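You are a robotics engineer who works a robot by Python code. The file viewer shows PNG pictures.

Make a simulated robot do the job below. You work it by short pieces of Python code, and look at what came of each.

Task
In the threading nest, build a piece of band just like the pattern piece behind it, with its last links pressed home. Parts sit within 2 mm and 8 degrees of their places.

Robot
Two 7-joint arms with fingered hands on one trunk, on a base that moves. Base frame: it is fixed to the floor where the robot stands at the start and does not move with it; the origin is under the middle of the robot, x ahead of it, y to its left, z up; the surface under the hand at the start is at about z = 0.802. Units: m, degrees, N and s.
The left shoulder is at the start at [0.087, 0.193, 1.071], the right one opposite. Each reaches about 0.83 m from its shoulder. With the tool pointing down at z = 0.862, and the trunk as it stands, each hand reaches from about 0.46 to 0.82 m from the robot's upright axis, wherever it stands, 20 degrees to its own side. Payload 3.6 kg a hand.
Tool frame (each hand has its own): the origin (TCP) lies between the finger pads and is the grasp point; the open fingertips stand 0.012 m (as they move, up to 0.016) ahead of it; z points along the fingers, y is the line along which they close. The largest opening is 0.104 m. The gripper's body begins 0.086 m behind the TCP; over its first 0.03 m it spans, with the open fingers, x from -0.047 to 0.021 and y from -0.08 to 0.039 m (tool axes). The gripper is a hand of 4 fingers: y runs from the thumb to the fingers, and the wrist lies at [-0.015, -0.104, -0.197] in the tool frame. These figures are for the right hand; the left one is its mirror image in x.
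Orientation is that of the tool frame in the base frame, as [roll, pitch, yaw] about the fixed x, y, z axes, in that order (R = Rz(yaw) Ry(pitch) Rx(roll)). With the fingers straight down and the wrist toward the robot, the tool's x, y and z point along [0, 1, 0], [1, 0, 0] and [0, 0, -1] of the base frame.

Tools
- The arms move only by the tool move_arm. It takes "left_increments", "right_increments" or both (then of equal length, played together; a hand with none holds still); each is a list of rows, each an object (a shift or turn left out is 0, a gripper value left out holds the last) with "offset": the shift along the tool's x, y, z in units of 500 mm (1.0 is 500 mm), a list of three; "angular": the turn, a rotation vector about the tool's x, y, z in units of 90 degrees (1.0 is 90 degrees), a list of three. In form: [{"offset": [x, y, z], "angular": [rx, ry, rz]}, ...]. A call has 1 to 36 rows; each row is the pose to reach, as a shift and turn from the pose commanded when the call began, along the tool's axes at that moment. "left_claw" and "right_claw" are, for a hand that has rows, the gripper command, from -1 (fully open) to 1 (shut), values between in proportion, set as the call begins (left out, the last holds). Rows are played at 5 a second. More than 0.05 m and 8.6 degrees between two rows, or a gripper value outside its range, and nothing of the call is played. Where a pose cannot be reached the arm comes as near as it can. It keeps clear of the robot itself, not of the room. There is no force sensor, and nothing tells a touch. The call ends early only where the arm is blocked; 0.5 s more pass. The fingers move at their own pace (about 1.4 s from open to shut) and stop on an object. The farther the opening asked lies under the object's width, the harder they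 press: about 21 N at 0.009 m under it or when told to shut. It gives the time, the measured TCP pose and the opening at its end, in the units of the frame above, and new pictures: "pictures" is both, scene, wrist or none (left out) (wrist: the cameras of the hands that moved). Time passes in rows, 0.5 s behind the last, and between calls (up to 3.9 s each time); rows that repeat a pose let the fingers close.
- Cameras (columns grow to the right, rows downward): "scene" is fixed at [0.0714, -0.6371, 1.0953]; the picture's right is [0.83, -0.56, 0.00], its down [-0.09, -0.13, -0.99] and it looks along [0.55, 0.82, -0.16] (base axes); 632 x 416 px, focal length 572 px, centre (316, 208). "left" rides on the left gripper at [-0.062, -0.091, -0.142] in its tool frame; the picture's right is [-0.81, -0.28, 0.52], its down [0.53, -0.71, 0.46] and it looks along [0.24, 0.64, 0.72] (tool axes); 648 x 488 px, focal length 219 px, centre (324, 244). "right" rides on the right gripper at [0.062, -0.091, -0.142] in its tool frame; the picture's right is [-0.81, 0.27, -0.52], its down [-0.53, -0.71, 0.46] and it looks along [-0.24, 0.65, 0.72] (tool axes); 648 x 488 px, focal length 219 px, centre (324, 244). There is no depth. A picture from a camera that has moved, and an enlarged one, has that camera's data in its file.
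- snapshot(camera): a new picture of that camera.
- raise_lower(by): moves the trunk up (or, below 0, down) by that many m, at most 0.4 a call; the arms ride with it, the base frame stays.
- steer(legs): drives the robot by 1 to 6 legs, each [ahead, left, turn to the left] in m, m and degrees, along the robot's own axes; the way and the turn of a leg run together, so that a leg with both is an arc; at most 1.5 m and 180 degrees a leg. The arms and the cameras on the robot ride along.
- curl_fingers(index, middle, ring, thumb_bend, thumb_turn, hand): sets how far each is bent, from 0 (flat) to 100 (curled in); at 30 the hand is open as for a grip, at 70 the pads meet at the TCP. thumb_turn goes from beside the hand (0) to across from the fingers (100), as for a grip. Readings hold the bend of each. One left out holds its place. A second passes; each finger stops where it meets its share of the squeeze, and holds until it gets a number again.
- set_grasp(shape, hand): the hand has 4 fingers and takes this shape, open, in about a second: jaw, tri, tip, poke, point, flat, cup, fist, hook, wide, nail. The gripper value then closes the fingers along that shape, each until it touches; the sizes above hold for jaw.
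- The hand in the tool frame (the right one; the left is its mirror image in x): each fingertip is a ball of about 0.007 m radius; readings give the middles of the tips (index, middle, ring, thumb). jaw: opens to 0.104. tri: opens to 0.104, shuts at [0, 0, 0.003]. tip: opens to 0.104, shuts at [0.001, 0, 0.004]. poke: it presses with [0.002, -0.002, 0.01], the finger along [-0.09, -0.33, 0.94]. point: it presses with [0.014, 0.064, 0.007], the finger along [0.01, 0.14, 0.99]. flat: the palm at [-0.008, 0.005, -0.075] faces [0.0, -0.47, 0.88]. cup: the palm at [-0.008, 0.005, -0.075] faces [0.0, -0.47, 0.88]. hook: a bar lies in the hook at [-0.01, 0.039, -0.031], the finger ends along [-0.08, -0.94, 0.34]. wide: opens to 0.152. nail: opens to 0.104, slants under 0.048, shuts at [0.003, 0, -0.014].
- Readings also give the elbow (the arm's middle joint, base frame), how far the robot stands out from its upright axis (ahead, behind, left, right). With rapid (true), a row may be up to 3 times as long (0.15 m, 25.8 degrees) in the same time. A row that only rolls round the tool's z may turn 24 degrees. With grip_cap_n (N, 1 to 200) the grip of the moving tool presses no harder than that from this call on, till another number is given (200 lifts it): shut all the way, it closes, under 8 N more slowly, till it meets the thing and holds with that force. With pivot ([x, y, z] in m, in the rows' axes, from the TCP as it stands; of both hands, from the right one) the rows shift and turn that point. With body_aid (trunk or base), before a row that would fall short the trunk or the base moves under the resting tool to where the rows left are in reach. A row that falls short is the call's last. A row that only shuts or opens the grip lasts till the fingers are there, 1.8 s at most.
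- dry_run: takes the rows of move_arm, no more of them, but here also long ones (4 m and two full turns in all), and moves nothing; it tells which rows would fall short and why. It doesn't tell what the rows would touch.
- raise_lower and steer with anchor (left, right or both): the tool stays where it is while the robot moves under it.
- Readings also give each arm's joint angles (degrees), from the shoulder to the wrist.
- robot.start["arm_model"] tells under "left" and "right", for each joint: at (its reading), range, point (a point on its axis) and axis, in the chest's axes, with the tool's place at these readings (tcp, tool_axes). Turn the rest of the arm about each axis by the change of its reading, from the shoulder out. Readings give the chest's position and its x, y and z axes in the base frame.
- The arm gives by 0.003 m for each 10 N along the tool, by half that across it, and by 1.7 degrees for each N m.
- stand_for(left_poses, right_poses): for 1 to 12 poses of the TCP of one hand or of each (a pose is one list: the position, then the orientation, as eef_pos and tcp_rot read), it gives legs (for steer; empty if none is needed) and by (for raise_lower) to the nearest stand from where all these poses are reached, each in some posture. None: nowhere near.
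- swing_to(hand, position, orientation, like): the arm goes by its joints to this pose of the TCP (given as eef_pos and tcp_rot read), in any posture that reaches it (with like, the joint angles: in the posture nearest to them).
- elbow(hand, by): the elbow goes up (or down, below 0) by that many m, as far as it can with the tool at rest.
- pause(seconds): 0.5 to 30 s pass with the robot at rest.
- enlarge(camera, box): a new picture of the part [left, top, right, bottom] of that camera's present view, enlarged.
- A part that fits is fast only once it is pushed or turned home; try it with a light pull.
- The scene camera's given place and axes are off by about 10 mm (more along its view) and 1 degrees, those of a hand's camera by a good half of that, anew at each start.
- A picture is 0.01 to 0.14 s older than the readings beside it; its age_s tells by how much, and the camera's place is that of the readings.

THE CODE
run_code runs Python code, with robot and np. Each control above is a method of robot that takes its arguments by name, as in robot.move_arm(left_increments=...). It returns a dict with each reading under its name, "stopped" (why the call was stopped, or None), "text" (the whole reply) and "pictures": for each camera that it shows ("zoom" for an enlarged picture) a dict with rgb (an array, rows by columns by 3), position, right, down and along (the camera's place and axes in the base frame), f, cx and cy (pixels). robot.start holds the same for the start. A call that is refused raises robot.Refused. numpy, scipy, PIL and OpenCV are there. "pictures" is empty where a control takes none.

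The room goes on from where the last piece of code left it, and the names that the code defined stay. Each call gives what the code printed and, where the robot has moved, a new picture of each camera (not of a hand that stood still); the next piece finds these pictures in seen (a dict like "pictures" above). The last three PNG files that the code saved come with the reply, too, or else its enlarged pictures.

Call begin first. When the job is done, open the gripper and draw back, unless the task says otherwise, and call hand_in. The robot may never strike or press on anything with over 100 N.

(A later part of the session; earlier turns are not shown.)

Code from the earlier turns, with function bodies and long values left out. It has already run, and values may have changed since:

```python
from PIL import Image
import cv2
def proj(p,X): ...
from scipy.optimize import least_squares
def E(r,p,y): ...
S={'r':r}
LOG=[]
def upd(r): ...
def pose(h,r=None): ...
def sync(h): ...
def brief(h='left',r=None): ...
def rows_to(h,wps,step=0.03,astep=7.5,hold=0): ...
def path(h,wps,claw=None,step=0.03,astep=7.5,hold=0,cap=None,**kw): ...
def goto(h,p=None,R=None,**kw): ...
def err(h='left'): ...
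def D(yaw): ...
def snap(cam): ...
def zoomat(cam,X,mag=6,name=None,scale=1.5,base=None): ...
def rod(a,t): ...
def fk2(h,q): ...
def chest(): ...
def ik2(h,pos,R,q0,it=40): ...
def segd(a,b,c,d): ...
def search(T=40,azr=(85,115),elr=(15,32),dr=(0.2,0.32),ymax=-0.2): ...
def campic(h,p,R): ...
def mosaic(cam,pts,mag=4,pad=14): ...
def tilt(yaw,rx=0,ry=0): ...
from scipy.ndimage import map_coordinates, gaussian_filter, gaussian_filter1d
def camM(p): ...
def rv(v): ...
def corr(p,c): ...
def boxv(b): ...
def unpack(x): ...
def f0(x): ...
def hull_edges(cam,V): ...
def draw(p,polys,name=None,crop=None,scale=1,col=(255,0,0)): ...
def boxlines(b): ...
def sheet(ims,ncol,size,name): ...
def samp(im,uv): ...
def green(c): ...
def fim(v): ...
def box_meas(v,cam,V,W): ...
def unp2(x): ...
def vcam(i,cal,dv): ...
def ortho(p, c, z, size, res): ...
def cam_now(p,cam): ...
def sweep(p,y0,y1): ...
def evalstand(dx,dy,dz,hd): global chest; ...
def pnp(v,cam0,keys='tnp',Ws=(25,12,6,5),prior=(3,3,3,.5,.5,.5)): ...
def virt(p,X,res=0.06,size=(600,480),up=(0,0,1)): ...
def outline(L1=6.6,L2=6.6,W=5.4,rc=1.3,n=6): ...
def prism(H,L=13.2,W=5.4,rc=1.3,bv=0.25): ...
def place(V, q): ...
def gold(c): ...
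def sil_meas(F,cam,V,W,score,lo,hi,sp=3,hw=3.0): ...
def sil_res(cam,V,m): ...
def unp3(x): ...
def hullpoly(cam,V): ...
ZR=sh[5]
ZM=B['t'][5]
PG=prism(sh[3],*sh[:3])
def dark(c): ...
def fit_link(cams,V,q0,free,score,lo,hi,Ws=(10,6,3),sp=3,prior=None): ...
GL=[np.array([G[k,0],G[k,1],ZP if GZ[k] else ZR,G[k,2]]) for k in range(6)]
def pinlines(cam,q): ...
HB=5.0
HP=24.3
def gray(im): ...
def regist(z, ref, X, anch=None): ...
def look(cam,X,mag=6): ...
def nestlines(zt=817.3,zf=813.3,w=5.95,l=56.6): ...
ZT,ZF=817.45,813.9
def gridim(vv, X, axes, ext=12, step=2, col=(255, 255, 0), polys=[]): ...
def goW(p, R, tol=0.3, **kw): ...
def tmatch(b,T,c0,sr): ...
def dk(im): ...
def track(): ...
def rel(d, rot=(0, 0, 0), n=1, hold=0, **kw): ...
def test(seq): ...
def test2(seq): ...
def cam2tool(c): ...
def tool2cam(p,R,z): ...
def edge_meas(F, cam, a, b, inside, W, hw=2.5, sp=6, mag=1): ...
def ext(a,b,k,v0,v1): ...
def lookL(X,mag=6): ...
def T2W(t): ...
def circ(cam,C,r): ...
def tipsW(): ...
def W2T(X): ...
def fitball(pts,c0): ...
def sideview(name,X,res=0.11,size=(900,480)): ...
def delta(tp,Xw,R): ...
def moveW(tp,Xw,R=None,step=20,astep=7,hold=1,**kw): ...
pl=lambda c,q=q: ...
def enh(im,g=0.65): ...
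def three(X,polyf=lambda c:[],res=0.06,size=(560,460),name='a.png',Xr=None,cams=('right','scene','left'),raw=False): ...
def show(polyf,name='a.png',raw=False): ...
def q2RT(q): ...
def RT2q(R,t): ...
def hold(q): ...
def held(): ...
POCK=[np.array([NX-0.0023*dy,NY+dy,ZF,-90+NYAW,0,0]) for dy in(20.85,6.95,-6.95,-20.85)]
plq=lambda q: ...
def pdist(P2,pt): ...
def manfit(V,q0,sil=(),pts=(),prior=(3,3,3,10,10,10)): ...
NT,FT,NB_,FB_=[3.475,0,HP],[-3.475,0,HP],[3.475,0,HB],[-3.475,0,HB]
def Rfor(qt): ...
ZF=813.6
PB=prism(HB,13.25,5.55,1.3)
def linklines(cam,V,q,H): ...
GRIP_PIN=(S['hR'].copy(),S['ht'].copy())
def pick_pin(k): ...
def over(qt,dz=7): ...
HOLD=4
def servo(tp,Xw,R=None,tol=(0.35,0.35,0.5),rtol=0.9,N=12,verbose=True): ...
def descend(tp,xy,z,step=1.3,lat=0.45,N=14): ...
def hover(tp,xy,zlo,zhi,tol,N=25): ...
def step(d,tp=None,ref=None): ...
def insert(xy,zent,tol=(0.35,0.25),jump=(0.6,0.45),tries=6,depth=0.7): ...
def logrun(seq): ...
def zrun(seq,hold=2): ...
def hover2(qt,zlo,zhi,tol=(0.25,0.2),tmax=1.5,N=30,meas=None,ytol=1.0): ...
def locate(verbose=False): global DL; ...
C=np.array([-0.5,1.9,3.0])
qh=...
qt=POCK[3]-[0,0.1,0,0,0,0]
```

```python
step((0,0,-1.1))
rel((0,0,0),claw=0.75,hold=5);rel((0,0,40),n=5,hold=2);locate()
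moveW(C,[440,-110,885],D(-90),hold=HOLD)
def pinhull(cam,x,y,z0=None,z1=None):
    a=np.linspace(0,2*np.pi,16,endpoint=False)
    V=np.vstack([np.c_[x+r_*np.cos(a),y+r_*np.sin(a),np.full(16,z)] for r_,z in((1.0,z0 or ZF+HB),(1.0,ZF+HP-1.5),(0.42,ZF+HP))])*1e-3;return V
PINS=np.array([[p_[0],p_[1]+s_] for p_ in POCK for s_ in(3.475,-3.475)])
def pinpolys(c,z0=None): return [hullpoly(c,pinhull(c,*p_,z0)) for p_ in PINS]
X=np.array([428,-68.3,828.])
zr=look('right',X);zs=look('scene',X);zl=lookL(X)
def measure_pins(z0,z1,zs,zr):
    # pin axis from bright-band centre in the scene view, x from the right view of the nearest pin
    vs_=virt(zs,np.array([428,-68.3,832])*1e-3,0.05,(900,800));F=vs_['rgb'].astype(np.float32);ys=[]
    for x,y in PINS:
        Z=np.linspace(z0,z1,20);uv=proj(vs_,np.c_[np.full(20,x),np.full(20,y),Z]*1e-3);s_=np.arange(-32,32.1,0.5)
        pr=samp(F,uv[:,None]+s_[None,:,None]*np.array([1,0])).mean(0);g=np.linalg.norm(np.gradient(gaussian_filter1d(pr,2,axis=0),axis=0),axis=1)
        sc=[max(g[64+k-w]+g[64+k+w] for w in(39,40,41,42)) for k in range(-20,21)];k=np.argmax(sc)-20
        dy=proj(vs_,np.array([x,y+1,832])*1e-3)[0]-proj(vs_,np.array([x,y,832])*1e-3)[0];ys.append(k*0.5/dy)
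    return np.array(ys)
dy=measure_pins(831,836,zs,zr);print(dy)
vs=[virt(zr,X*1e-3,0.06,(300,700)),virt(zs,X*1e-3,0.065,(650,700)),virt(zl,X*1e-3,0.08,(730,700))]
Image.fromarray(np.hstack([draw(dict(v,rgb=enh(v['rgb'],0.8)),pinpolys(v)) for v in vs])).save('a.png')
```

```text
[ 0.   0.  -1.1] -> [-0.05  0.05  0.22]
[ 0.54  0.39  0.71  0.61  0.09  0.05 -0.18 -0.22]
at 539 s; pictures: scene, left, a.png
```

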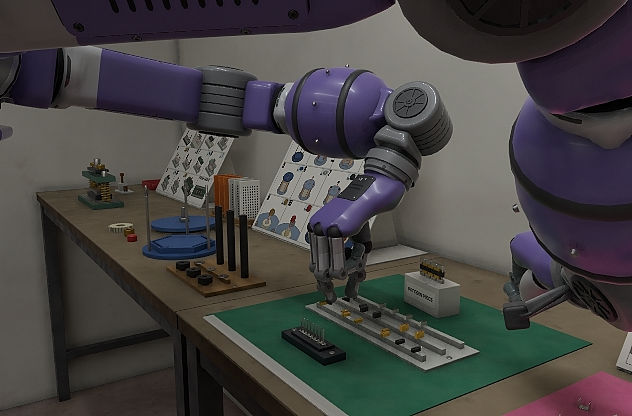

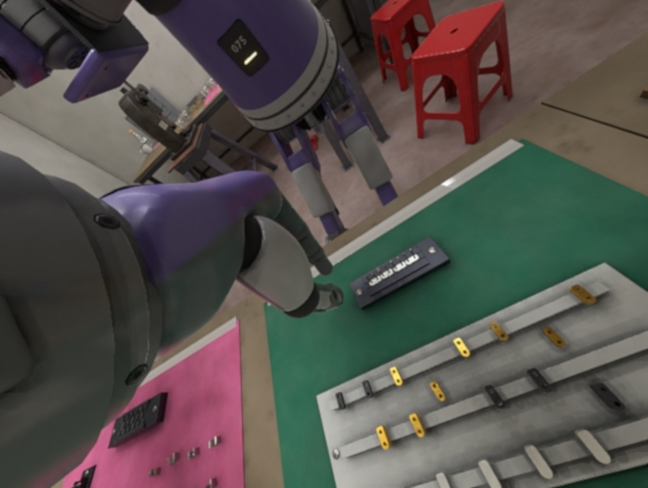

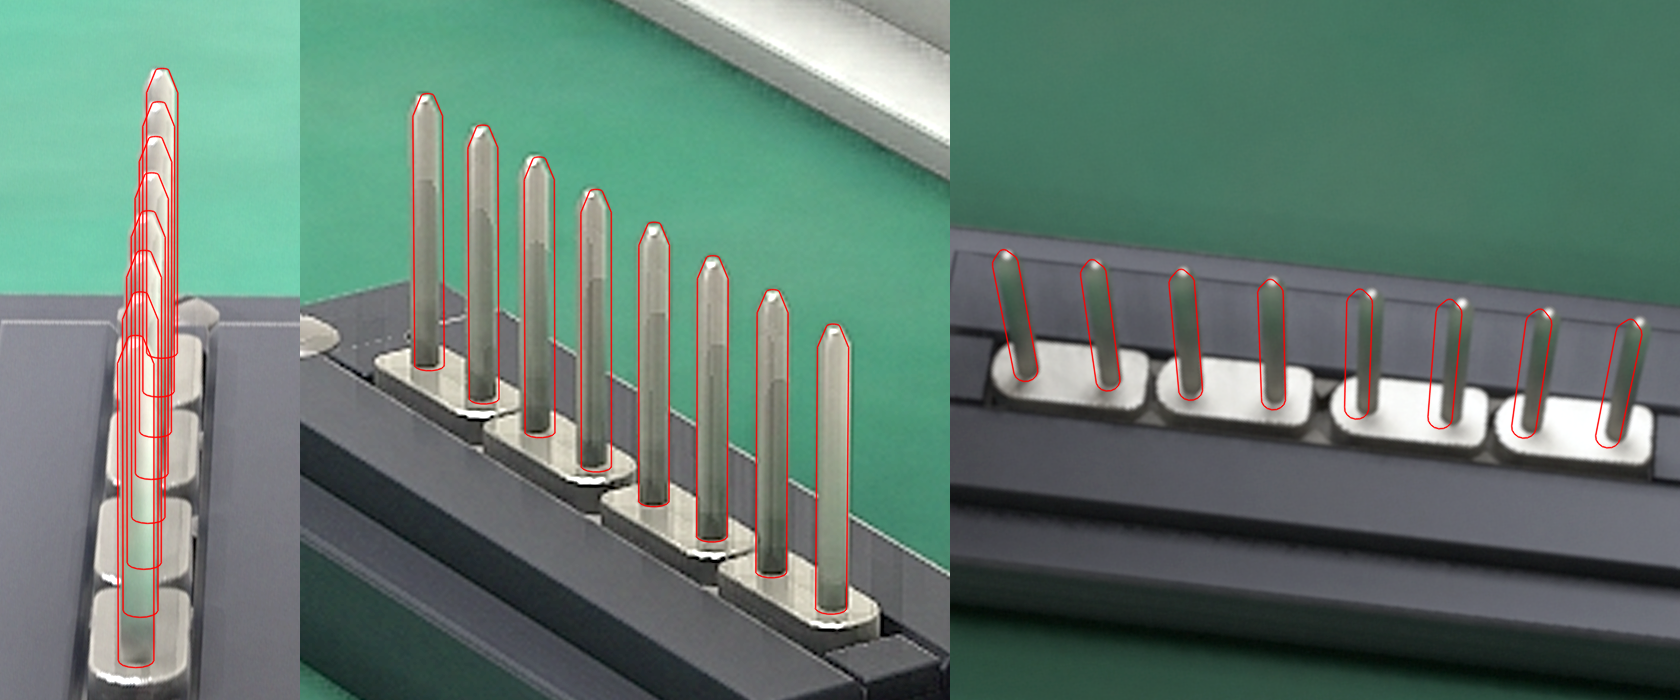

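```python
PINS[:,1]+=dy
moveW(C,[490,0,890],D(-40));upd(robot.set_grasp(shape='nail',hand='left'));rel((0,0,0),claw=0.75,hold=12,cap=5);upd(robot.pause(seconds=1));brief();locate(True)
NC=np.array([-3.1,1.2,-6.4])
q=np.r_[GL[0],0,0];Rg=D(q[3])
moveW(NC,[q[0],q[1],ZR+40],Rg,hold=2);moveW(NC,[q[0],q[1],ZR+12],Rg,hold=HOLD,step=10);locate(True)
servo(NC,[q[0],q[1],ZR+7],Rg,tol=(0.5,0.7,0.7));locate(True);print(S['r']['left_joint angles'])
glq=lambda q,V=PG:(lambda c:linklines(c,V,q,0))
three(q[:3]+[0,0,6],lambda c:glq(q)(c)+[circ(c,T2W(NC),0.4)],res=0.07,size=(560,480))
```

```text
left t 547.8 pos [0.4885, 0.0032, 0.8921] rot [-179.5, 0.3, -39.9] w 0.0132 tips [-0.0023, 0.0137, -0.0141] [-0.0025, -0.0141, -0.0144] stop None
locate [491.89   2.32 892.14] DL [ 3.39 -0.88  0.04] drot [ 0.11  0.78 -0.14] [26, 0, 78, 29, 25, 0, 14, 8, 67, 0, 85] 0.34 sd [0.09 0.07 0.05]
locate [513.49  31.23 821.31] DL [0.79 1.33 0.31] drot [-0.    0.43 -0.04] [84, 12, 4, 12, 32, 8, 30, 0, 98, 61, 120] 0.35 sd [0.05 0.02 0.12]
servo 5 err [ 0.12  0.5  -0.08] rot [ 0.31 -0.28 -0.35]
locate [513.35  31.19 816.26] DL [ 1.75  1.29 -0.34] drot [0.01 0.39 0.04] [84, 12, 5, 11, 32, 9, 30, 0, 97, 63, 120] 0.34 sd [0.05 0.02 0.11]
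[99.3, 59.4, -88.4, 93.6, 109.7, -50.7, -57.8]
at 556 s; pictures: scene, left, a.png
```

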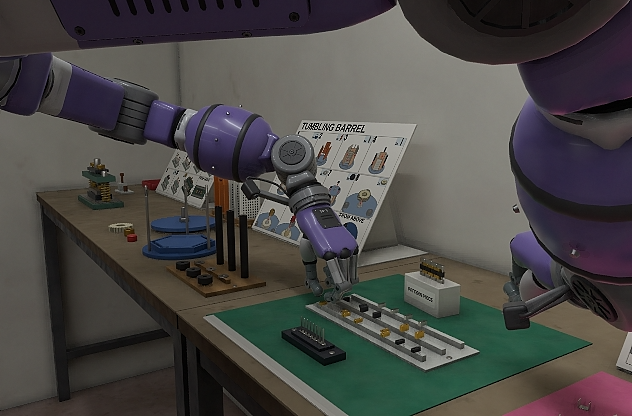

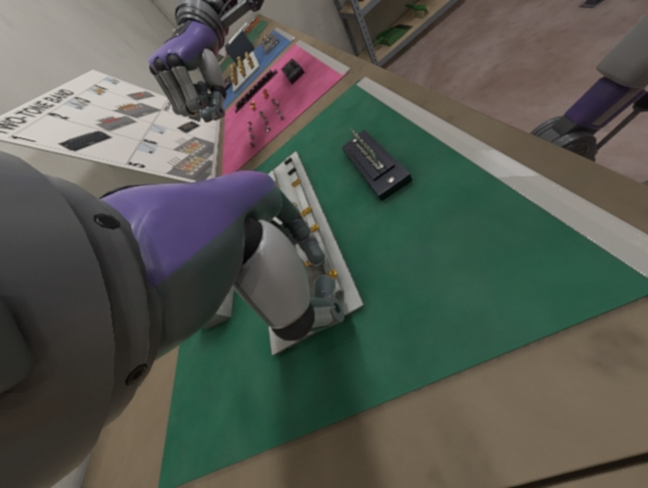

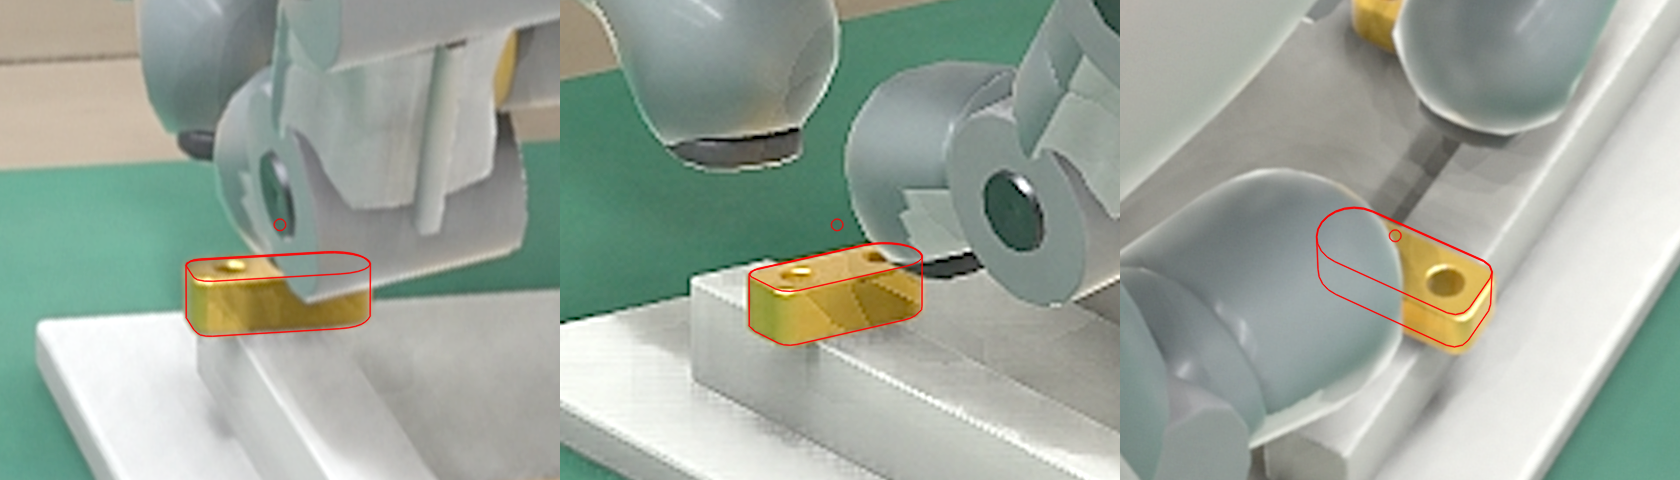

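```python
servo(NC,[q[0],q[1],ZR+2.5],Rg,tol=(0.5,0.7,0.7));servo(NC,[q[0],q[1],ZR+0.7],Rg,tol=(0.45,0.7,0.55))
three(q[:3]+[0,0,4],lambda c:glq(q)(c)+[circ(c,T2W(NC),0.4)],res=0.06,size=(560,420),name='a.png')
rel((0,0,0),claw=1,hold=9,cap=5);brief();locate(True)
three(q[:3]+[0,0,4],lambda c:glq(q)(c)+[circ(c,T2W(NC),0.4)],res=0.06,size=(560,420),name='b.png')
```

```text
servo 2 err [-0.11  0.54 -0.49] rot [ 0.3  -0.38 -0.34]
servo 4 err [-0.06  0.58  0.36] rot [ 0.31 -0.35 -0.35]
left t 566.0 pos [0.5126, 0.0309, 0.8101] rot [-179.7, -0.7, 0.0] w 0.0012 tips [-0.0038, 0.0057, -0.0144] [-0.002, -0.0111, -0.0149] stop None
locate [513.21  31.22 810.29] DL [0.61 0.32 0.19] drot [0.01 0.39 0.04] [68, 12, 5, 11, 32, 7, 30, 0, 95, 66, 120] 0.41 sd [0.05 0.02 0.11]
at 566 s; pictures: scene, left, a.png, b.png
```

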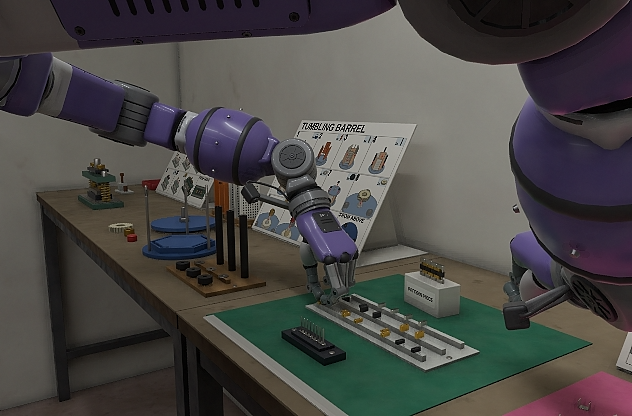

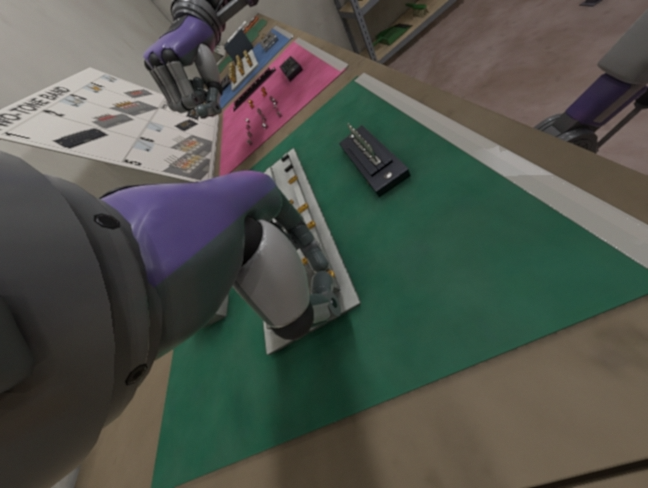

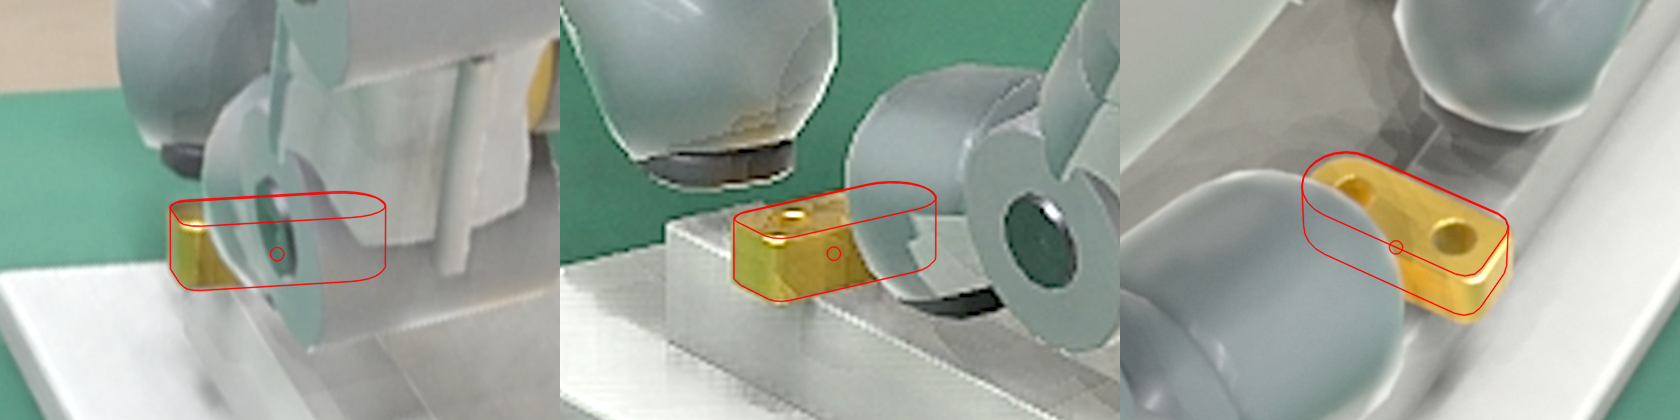

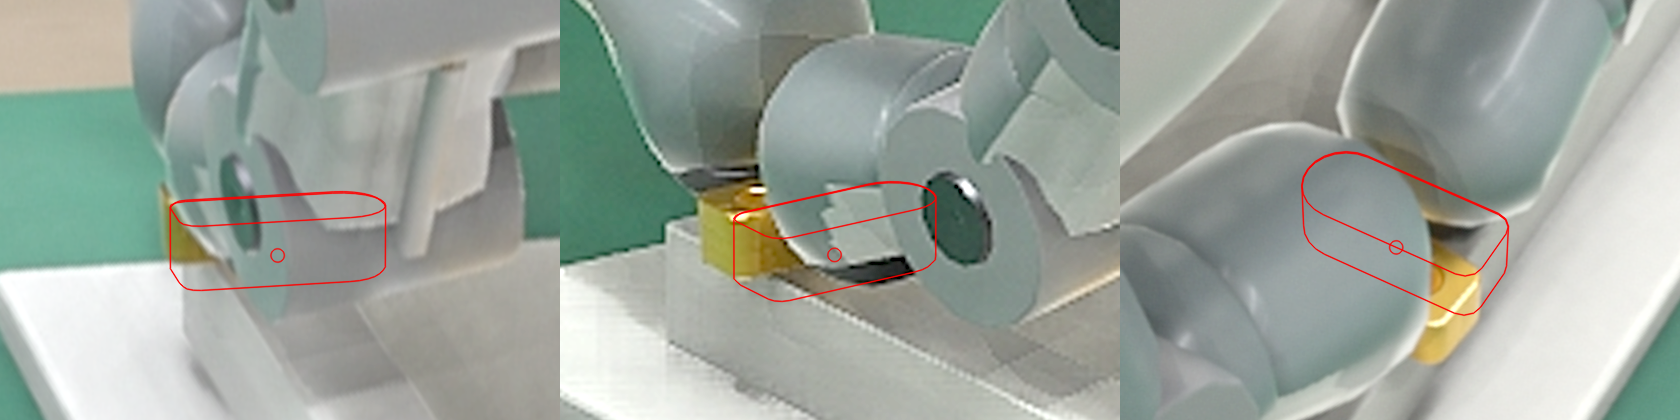

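```python
hold(np.r_[q[0]+0.3,q[1]+3.6,ZR+0.4,q[3],0,0])
rel((0,0,16),n=4,hold=1);rel((0,0,30),n=3,hold=1);locate();brief()
ZTIP=ZF+HP
def gtarget(i,j,z): # link across pins i (far) and j (near)
    a,b=PINS[i],PINS[j];return np.r_[(a+b)/2,z,np.degrees(np.arctan2(b[1]-a[1],b[0]-a[0])),0,0]
qt=gtarget(3,4,ZTIP);print(qt)
moveW(S['ht'],[qt[0],qt[1],862],Rfor(qt),hold=2);moveW(S['ht'],[qt[0],qt[1],ZTIP+8],Rfor(qt),hold=HOLD,step=8);brief();print(held())
three(held()[:3]+[0,0,3],glq(held()),res=0.05,size=(560,480),raw=True)
```

```text
left t 568.3 pos [0.5133, 0.0287, 0.8556] rot [-179.7, -0.7, 0.0] w 0.0012 tips [-0.0038, 0.0057, -0.0144] [-0.002, -0.0111, -0.0149] stop None
[428.   -67.95 837.9  -89.75   0.     0.  ]
left t 573.1 pos [0.424, -0.0706, 0.8411] rot [-179.4, -0.4, -90.1] w 0.0012 tips [-0.0038, 0.0057, -0.0144] [-0.002, -0.0111, -0.0149] stop None
[427.64 -68.32 847.13 -89.66  -0.17  -0.24]
at 573 s; pictures: scene, left, a.png
```

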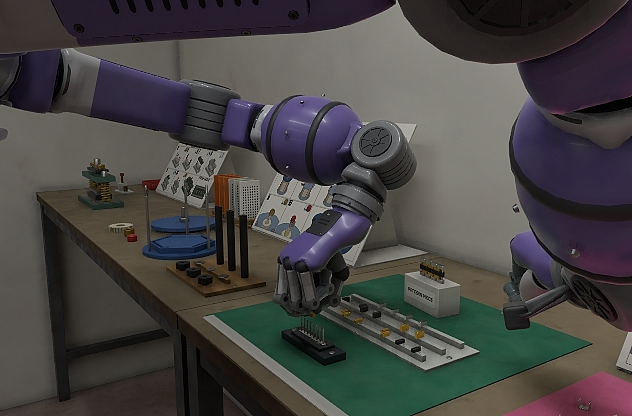

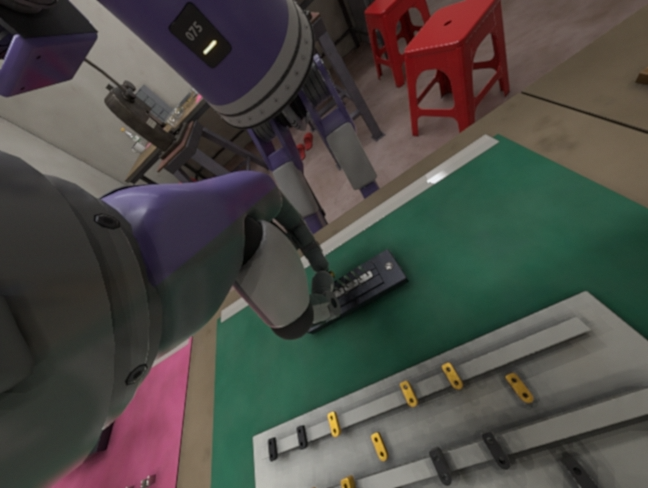

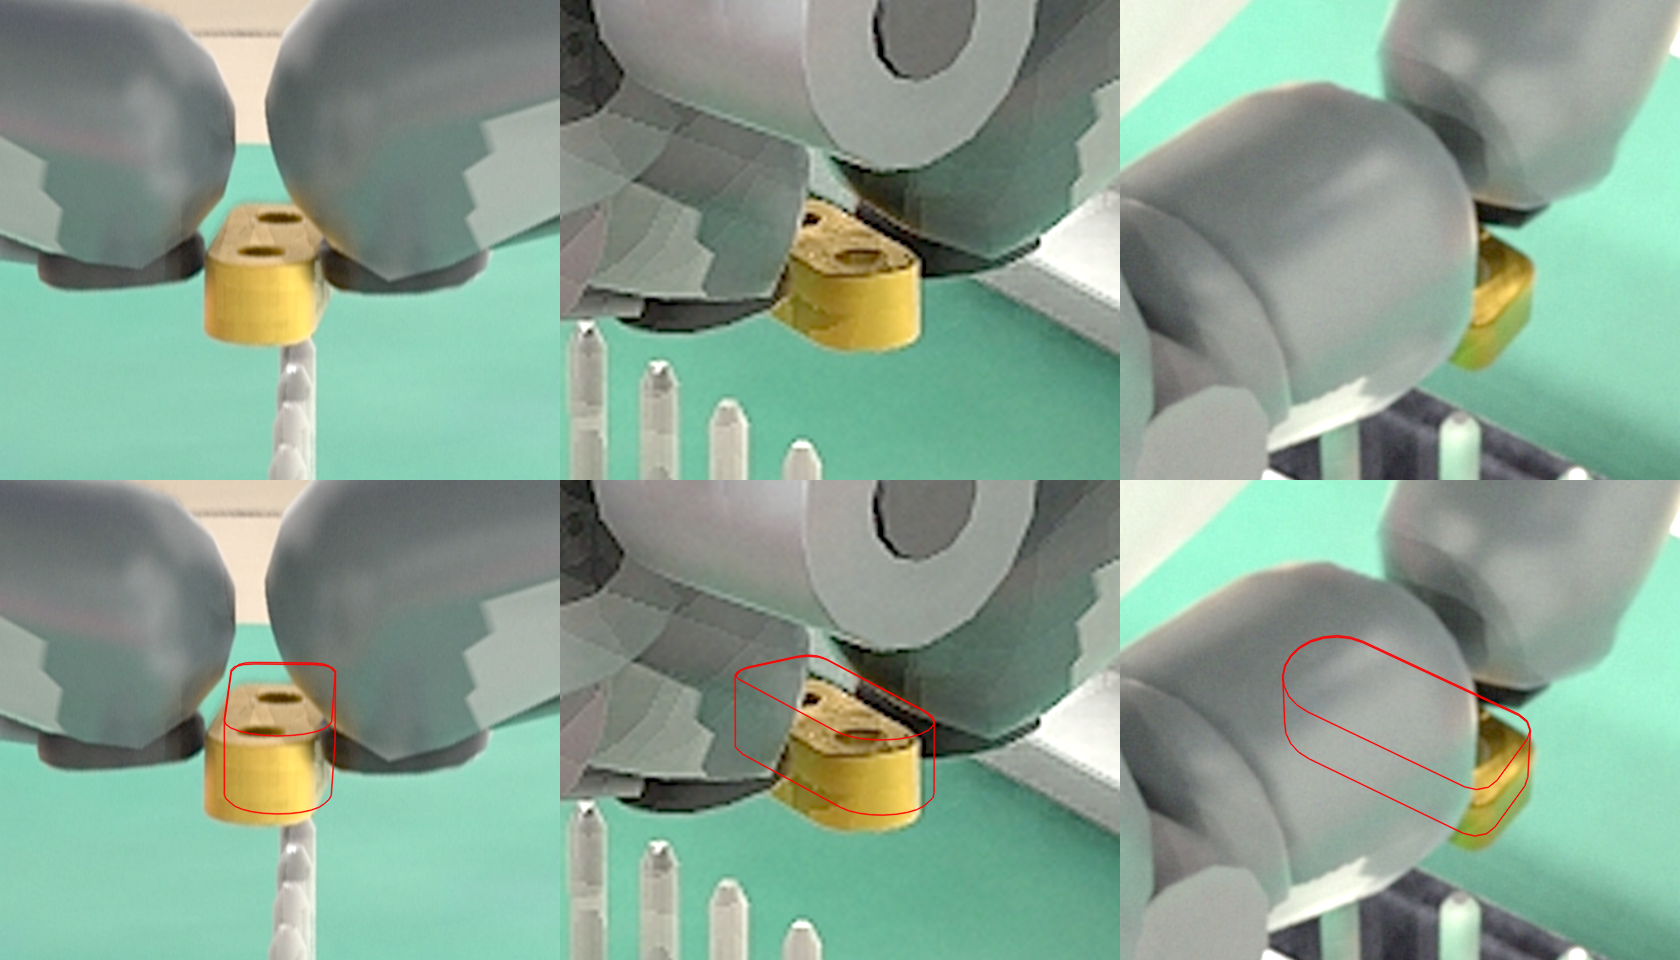

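```python
def edges_auto(v,V,W,inside,outside,sp=4,hw=4.0):
    F=cv2.GaussianBlur(v['rgb'].astype(np.float32),(0,0),1.0)
    ed,uv=hull_edges(v,V);c=uv.mean(0);ed=np.array(ed)
    Ls=np.linalg.norm(uv[ed[:,1]]-uv[ed[:,0]],axis=1);cum=np.r_[0,np.cumsum(Ls)]
    ss=np.arange(sp/2,cum[-1],sp);k=np.searchsorted(cum,ss)-1;t=(ss-cum[k])/Ls[k]
    i,j=ed[k,0],ed[k,1];P_=uv[i]+t[:,None]*(uv[j]-uv[i]);d=(uv[j]-uv[i])/Ls[k][:,None]
    nr=np.c_[d[:,1],-d[:,0]];nr*=np.sign((nr*(P_-c)).sum(1))[:,None]
    s=np.arange(-W-hw,W+hw+.01,0.5);h=int(hw*2)
    pr=samp(F,P_[:,None]+s[None,:,None]*nr[:,None]);ins=inside(pr);outs=outside(pr);out=[]
    for m in range(len(t)):
        if np.isnan(pr[m]).any():continue
        ok=ins[m,:-2*h]&outs[m,2*h:]
        if not ok.any():continue
        gg=np.where(ok,np.linalg.norm(pr[m,h-3:-h-3]-pr[m,h+3:len(s)-h+3],axis=1),0);a=np.argmax(gg)+h
        ci,co=pr[m,a-h],pr[m,a+h];y=(pr[m,a-h:a+h+1]-ci)@(co-ci)/((co-ci)@(co-ci)+1e-6)
        off=s[a+h]-np.trapezoid(np.clip(y,0,1),dx=0.5)
        out.append((i[m],j[m],t[m],*nr[m],*(P_[m]+off*nr[m])))
    return np.array(out).reshape(-1,7)
isgold=lambda c:(gold(c)>0.2)
isgreen=lambda c:(green(c)>0.11)&(gold(c)<0.03)
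def holes_auto(v,q,H,W):
    o=[];F=cv2.GaussianBlur(v['rgb'].astype(np.float32),(0,0),1.0);L=F[...,:2].mean(-1)
    for s_ in(3.5,-3.5):
        a=np.linspace(0,2*np.pi,20,endpoint=False);P3=np.array([s_,0,H-0.15]);c=proj(v,place(P3,q))
        ring=lambda r_:proj(v,place(np.c_[s_+r_*np.cos(a),r_*np.sin(a),np.full(20,H-0.15)],q))
        g=np.arange(-W,W+.1,0.5);sh_=np.stack(np.meshgrid(g,g),-1).reshape(-1,1,2)
        inn=samp(L,np.concatenate([ring(0.4),ring(0.85)])[None]+sh_).mean(1);oc=samp(F,ring(1.65)[None]+sh_)
        fr=isgold(oc).mean(1);outv=oc[...,:2].mean(-1).mean(1);sc=np.where(fr>0.85,(outv-inn)/(outv+5),0);k=np.nanargmax(sc)
        if sc[k]>0.25 and np.abs(sh_[k]).max()<W:o.append((P3,c+sh_[k,0]))
    return o
def autofit(q0,V,H,kind='gold',Ws=(18,10,5,3),prior=(2,2,2,6,6,6),use=(0,1,2),verbose=True,hw_=(1,1,0.5)):
    vs=S['vs'];q=np.array(q0,float);q0=q.copy()
    inside,outside=KIND[kind]
    for W in Ws:
        ms=[edges_auto(vs[k],place(V,q),W,inside,outside) for k in use]
        hs=[(k,P3,uv) for k in use if k<2 for P3,uv in holes_auto(vs[k],q,H,min(W+2,12))] if kind=='gold' else []
        def f(x):
            Vw=place(V,x);o=[sil_res(vs[k],Vw,m)*0.5*hw_[k] for k,m in zip(use,ms)]
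            o+=[(proj(vs[k],place(P3,x))-uv)*[1,0.7] for k,P3,uv in hs]
            r_=np.concatenate(o);sc=1.0 if W<6 else 3
            return np.r_[np.sign(r_)*sc*np.sqrt(np.log1p((r_/sc)**2)),(x-q0)/np.array(prior)]
        s=least_squares(f,q,x_scale=[1,1,1,5,5,5]);q=s.x
    S['ms']=list(zip(use,ms));S['hs']=hs;S['fitsd']=np.sqrt(np.diag(np.linalg.inv(s.jac.T@s.jac)))
    if verbose:print('auto',np.round(q,2),[len(m) for m in ms],len(hs),'res',round(np.median(np.abs(s.fun)),2),'sd',np.round(S['fitsd'],2))
    return q
KIND={'gold':(isgold,isgreen)}
def showfit(q,V,name='a.png',extra=lambda c:[]):
    ims=[]
    for k,v in enumerate(S['vs']):
        im=draw(dict(v,rgb=enh(v['rgb'])),linklines(v,V,q,0)+extra(v))
        for kk,m in S.get('ms',[]):
            if kk==k:
                for u_,v_ in m[:,5:7]:cv2.circle(im,(int(u_),int(v_)),1,(0,0,255),-1)
        for kk,P3,uv in S.get('hs',[]):
            if kk==k:cv2.circle(im,(int(uv[0]),int(uv[1])),2,(0,255,255),-1)
        ims.append(im)
    sheet(ims,len(ims),ims[0].shape[1::-1],name)
PG=prism(4.2,13.1,5.45,1.25);HG=4.2
qh=autofit(held()+[-0.7,0,-0.9,-4,0,0],PG,HG);showfit(qh,PG);hold(qh);print(S['ht'])
```

```text
auto [427.05 -68.4  846.16 -95.23  -0.66  -3.64] [52, 54, 35] 3 res 0.22 sd [0.04 0.04 0.02 0.29 0.75 0.29]
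[-2.69 -1.28 -4.82]
at 573 s; pictures: a.png
```

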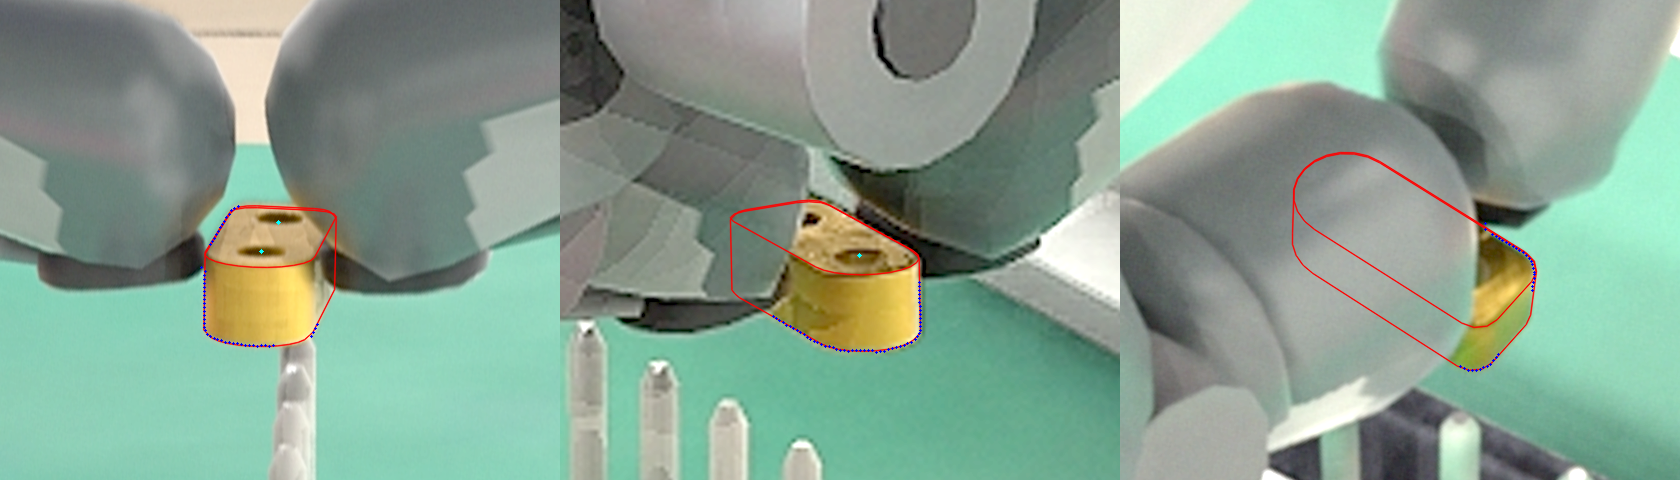

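```python
CUR=dict(V=PG,H=HG,kind='gold')
def refit(verbose=False,Ws=(8,4,3),**kw):
    q0=held();three(q0[:3]+[0,0,1],res=0.05,size=(560,480),name=None)
    q=autofit(q0,CUR['V'],CUR['H'],CUR['kind'],Ws=Ws,verbose=verbose,hw_=(1,1,0.35),**kw);hold(q)
    if not verbose:print('   refit',np.round(q-q0,2),[len(m) for k,m in S['ms']])
    return q
def tippolys(c,ij=range(8)): return [hullpoly(c,pinhull(c,*PINS[k],ZTIP-4)) for k in ij]
moveW(S['ht'],qt[:3]+[0,0,5],Rfor(qt),hold=HOLD);refit(True)
servo(S['ht'],qt[:3]+[0,0,2.5],Rfor(qt),tol=(0.8,0.8,0.7),rtol=0.9);refit(True)
hover2(qt,ZTIP+0.1,ZTIP+1.2,tol=(0.25,0.25),tmax=1.8)
qh=refit(True);print(qh-qt);showfit(qh,PG,extra=lambda c:tippolys(c,(3,4)))
```

```text
auto [427.57 -66.94 843.24 -89.6    0.36   0.91] [69, 58, 11] 3 res 0.26 sd [0.03 0.05 0.02 0.36 0.56 0.19]
servo 1 err [ 0.33  0.32 -0.31] rot [0.3  0.07 0.15]
auto [428.39 -67.5  840.05 -89.54   0.37   0.52] [69, 56, 17] 3 res 0.24 sd [0.03 0.05 0.02 0.32 0.52 0.19]
hover 13 err [ 0.08 -0.05  0.98] tilt [-0.34 -0.92  0.19]
auto [427.36 -67.79 839.65 -92.45  -4.42  -3.04] [1, 22, 9] 0 res 0.24 sd [0.15 0.2  0.2  1.28 1.79 2.71]
[-0.64  0.16  1.75 -2.69 -4.42 -3.04]
at 590 s; pictures: scene, left, a.png
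```

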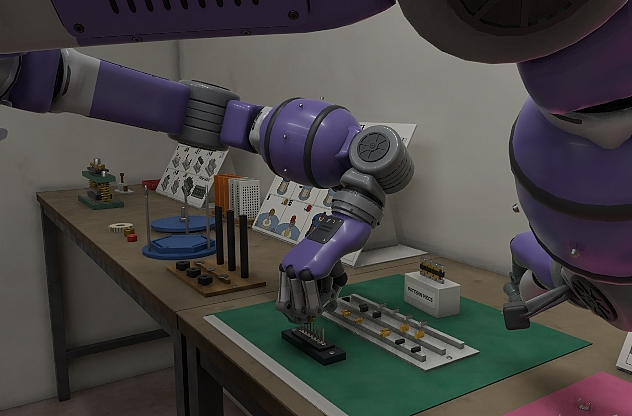

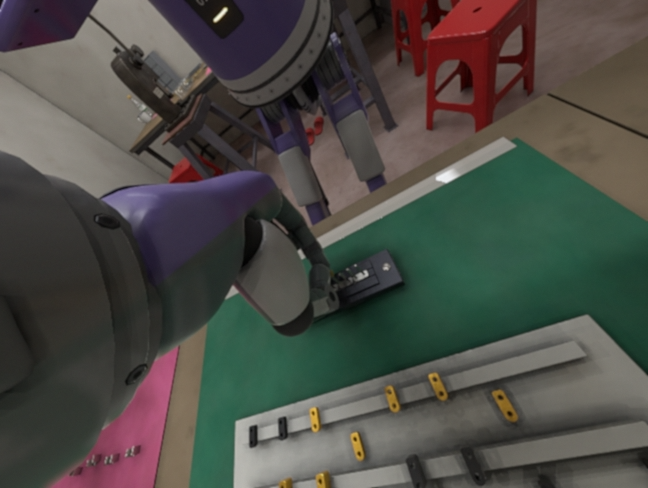

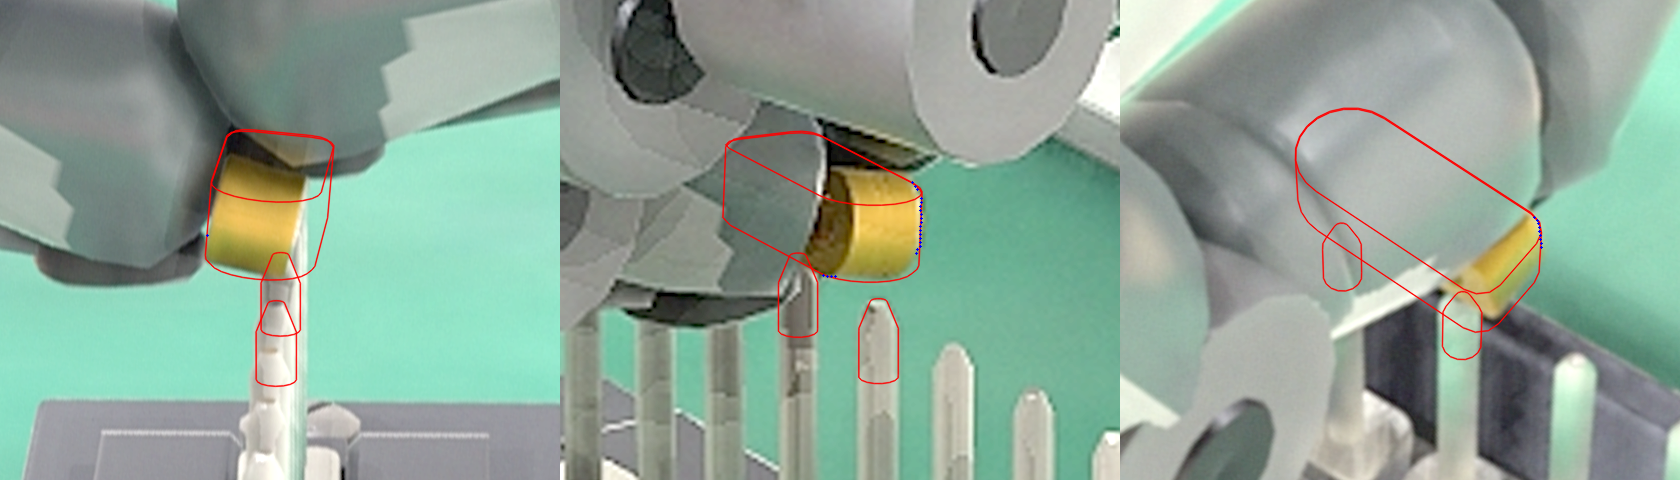

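```python
brief();print(S['r']['left_bend'])
for h in LOG[-1:]:pass
rel((0,0,8),n=4,hold=1)
rel((0,110,0),n=16,hold=2);locate(True);brief()
moveW(S['ht'],[430,42,ZM+12],None,step=5,hold=HOLD);brief()
three(T2W(S['ht'])+[0,0,2],res=0.06,size=(560,480))
```

```text
left t 589.9 pos [0.4225, -0.0703, 0.8327] rot [-178.2, 1.6, -84.6] w 0.0 tips [-0.0043, 0.0053, -0.0112] [-0.0036, -0.0058, -0.0178] stop None
[75.0, 100.0, 100.0, 100.0, 100.0]
locate [427.01  39.13 842.82] DL [3.01 0.43 1.12] drot [-0.21  0.76  0.04] [84, 8, 0, 17, 7, 7, 25, 0, 63, 16, 21] 0.36 sd [0.05 0.05 0.11]
left t 594.7 pos [0.424, 0.0387, 0.8417] rot [-178.2, 1.6, -84.6] w 0.0 tips [-0.0043, 0.0053, -0.0112] [-0.0036, -0.0058, -0.0178] stop None
left t 597.0 pos [0.4261, 0.04, 0.8076] rot [-178.2, 1.6, -84.6] w 0.0 tips [-0.0043, 0.0053, -0.0112] [-0.0036, -0.0058, -0.0178] stop None
at 597 s; pictures: scene, left, a.png
```

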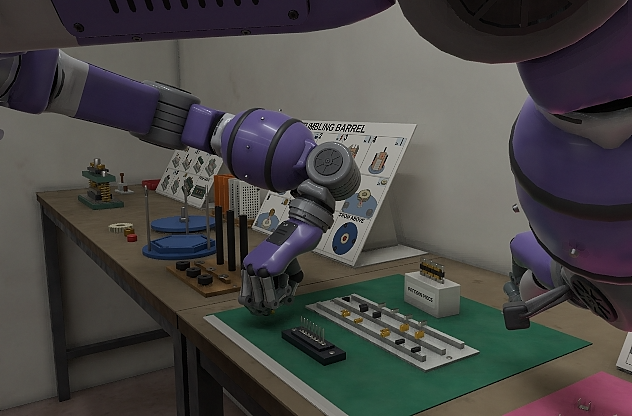

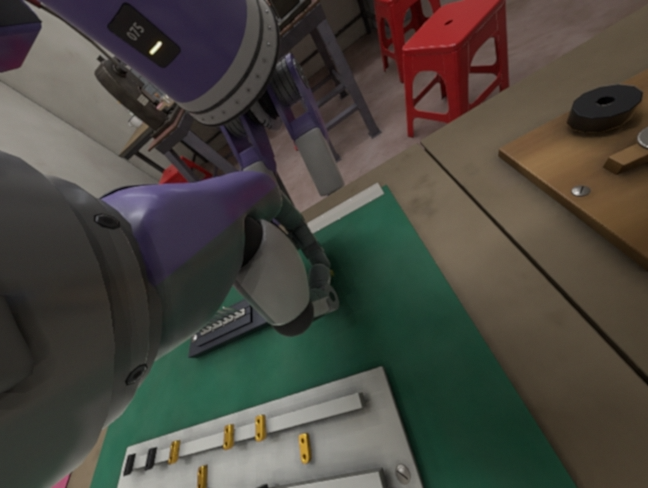

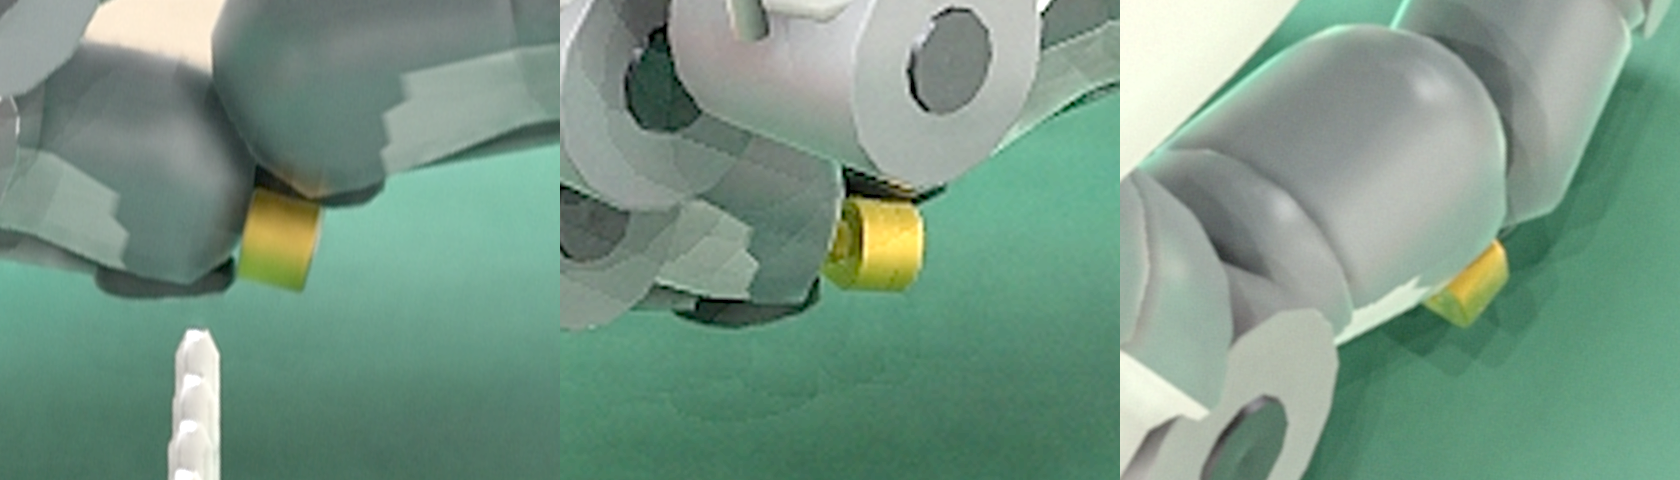

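```python
print(T2W(S['ht']))
z0=S['pw'][2]
rel((0,0,-8),n=3,hold=HOLD);locate(True)
rel((0,0,(z0-10.8)-S['pw'][2]),hold=HOLD);locate(True);print(S['pw'][2]-z0)
X=np.r_[T2W(S['ht'])[:2],ZM+3]
three(X,res=0.06,size=(560,380),cams=('scene','left'),name='b.png')
rel((0,0,0),claw=0.72,hold=6);rel((0,0,14),n=4,hold=HOLD);locate(True);brief()
three(X,res=0.06,size=(560,380),cams=('scene','left'))
```

```text
[429.93  41.72 814.66]
locate [428.73  39.82 800.63] DL [ 1.23 -0.38  0.83] drot [-0.32  0.91  0.05] [78, 0, 0, 14, 0, 0, 15, 0, 61, 0, 17] 0.26 sd [0.04 0.03 0.14]
locate [428.66  39.83 798.64] DL [ 1.96 -0.57  1.34] drot [-0.26  0.93  0.04] [77, 0, 0, 14, 0, 0, 3, 0, 60, 0, 17] 0.28 sd [0.04 0.03 0.15]
-10.459405325798684
locate [428.62  39.06 813.25] DL [ 2.62 -0.24  0.75] drot [-0.23  0.93  0.04] [84, 6, 0, 15, 0, 0, 25, 0, 61, 0, 19] 0.27 sd [0.02 0.03 0.09]
left t 603.5 pos [0.426, 0.0393, 0.8125] rot [-178.2, 1.6, -84.6] w 0.0151 tips [-0.0032, 0.0151, -0.0141] [-0.0036, -0.0149, -0.0152] stop None
at 604 s; pictures: scene, left, b.png, a.png
```

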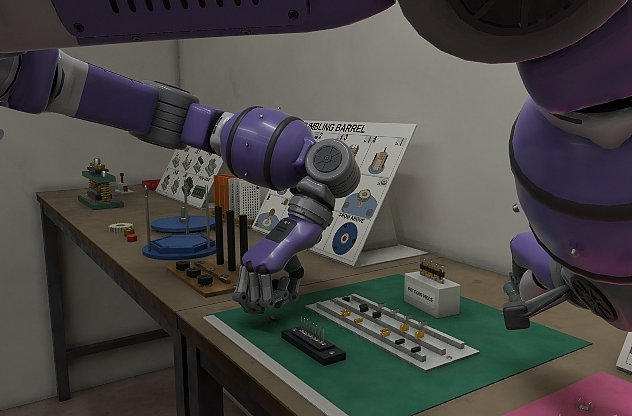

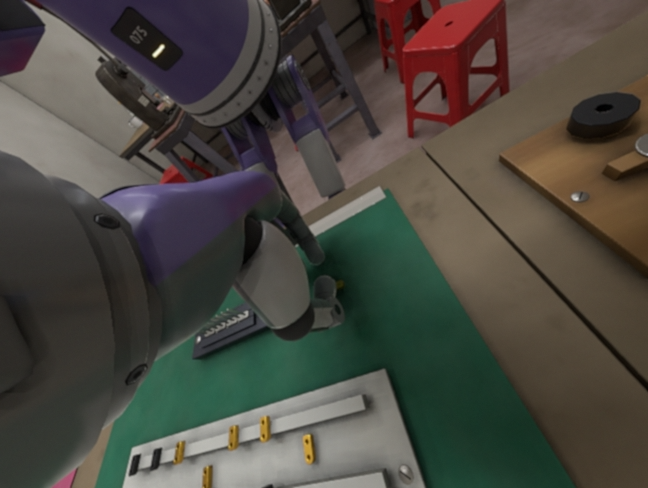

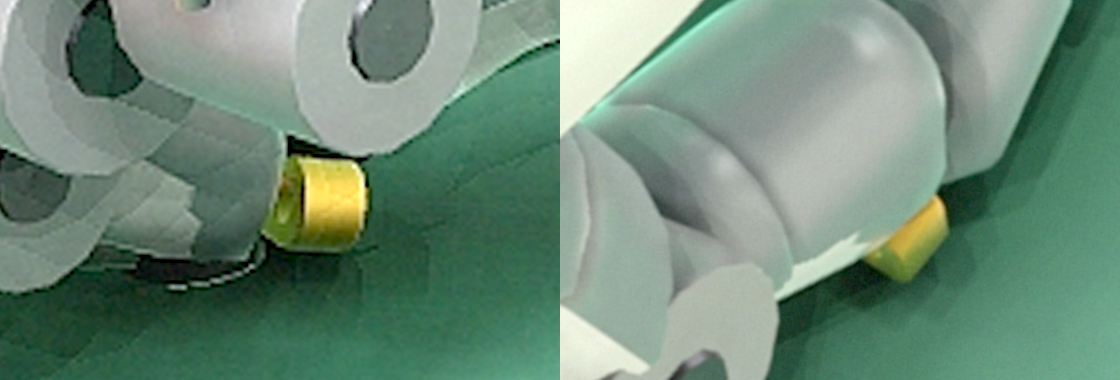

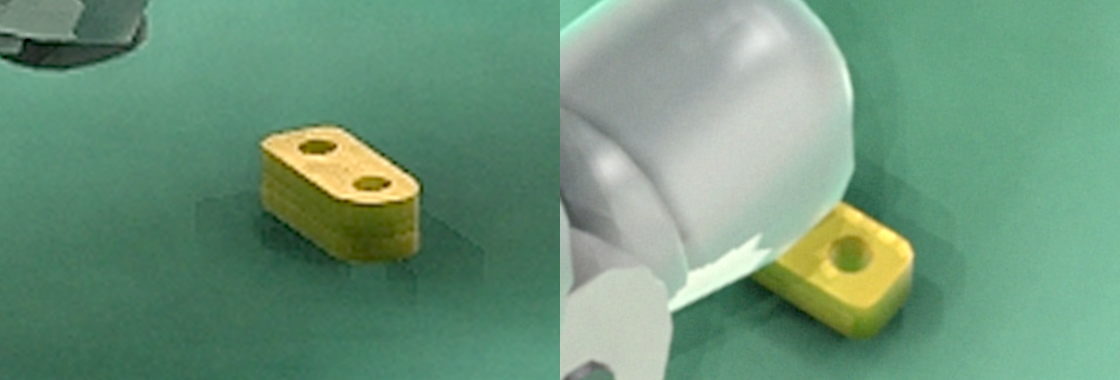

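```python
def fit_flat(q0,V,H,kind='gold',cams=('scene','left'),Ws=(22,12,6,3),outside=None):
    three(np.array(q0[:3])+[0,0,2],res=0.05,size=(560,480),cams=cams,name=None)
    return autofit(q0,V,H,kind,Ws=Ws,prior=(3,3,0.15,10,0.1,0.1),use=range(len(cams)),hw_=(1,1,1))
q=fit_flat(np.r_[X[0]+4.2,X[1]-0.5,ZM,-92,0,0],PG,HG);q=fit_flat(q,PG,HG,Ws=(8,4,3));showfit(q,PG,'b.png')
NC=np.array([-3.0,0.6,-6.4]);Rg=D(q[3]+2)
servo(NC,[q[0],q[1],ZM+7],Rg,tol=(0.7,0.6,0.7));servo(NC,[q[0],q[1],ZM+1.2],Rg,tol=(0.7,0.5,0.6))
three(q[:3]+[0,0,3],glq(q),res=0.05,size=(560,400))
```

```text
auto [433.01  42.35 803.52 -87.42   0.    -0.02] [53, 54] 2 res 0.46 sd [0.02 0.04 0.02 0.34 0.1  0.1 ]
auto [433.01  42.35 803.54 -87.25   0.    -0.04] [50, 64] 2 res 0.53 sd [0.02 0.04 0.02 0.34 0.1  0.1 ]
servo 2 err [ 0.13 -0.25 -0.21] rot [0.39 0.1  0.15]
servo 2 err [ 0.03 -0.29 -0.1 ] rot [0.16 0.09 0.19]
at 608 s; pictures: scene, left, b.png, a.png
```

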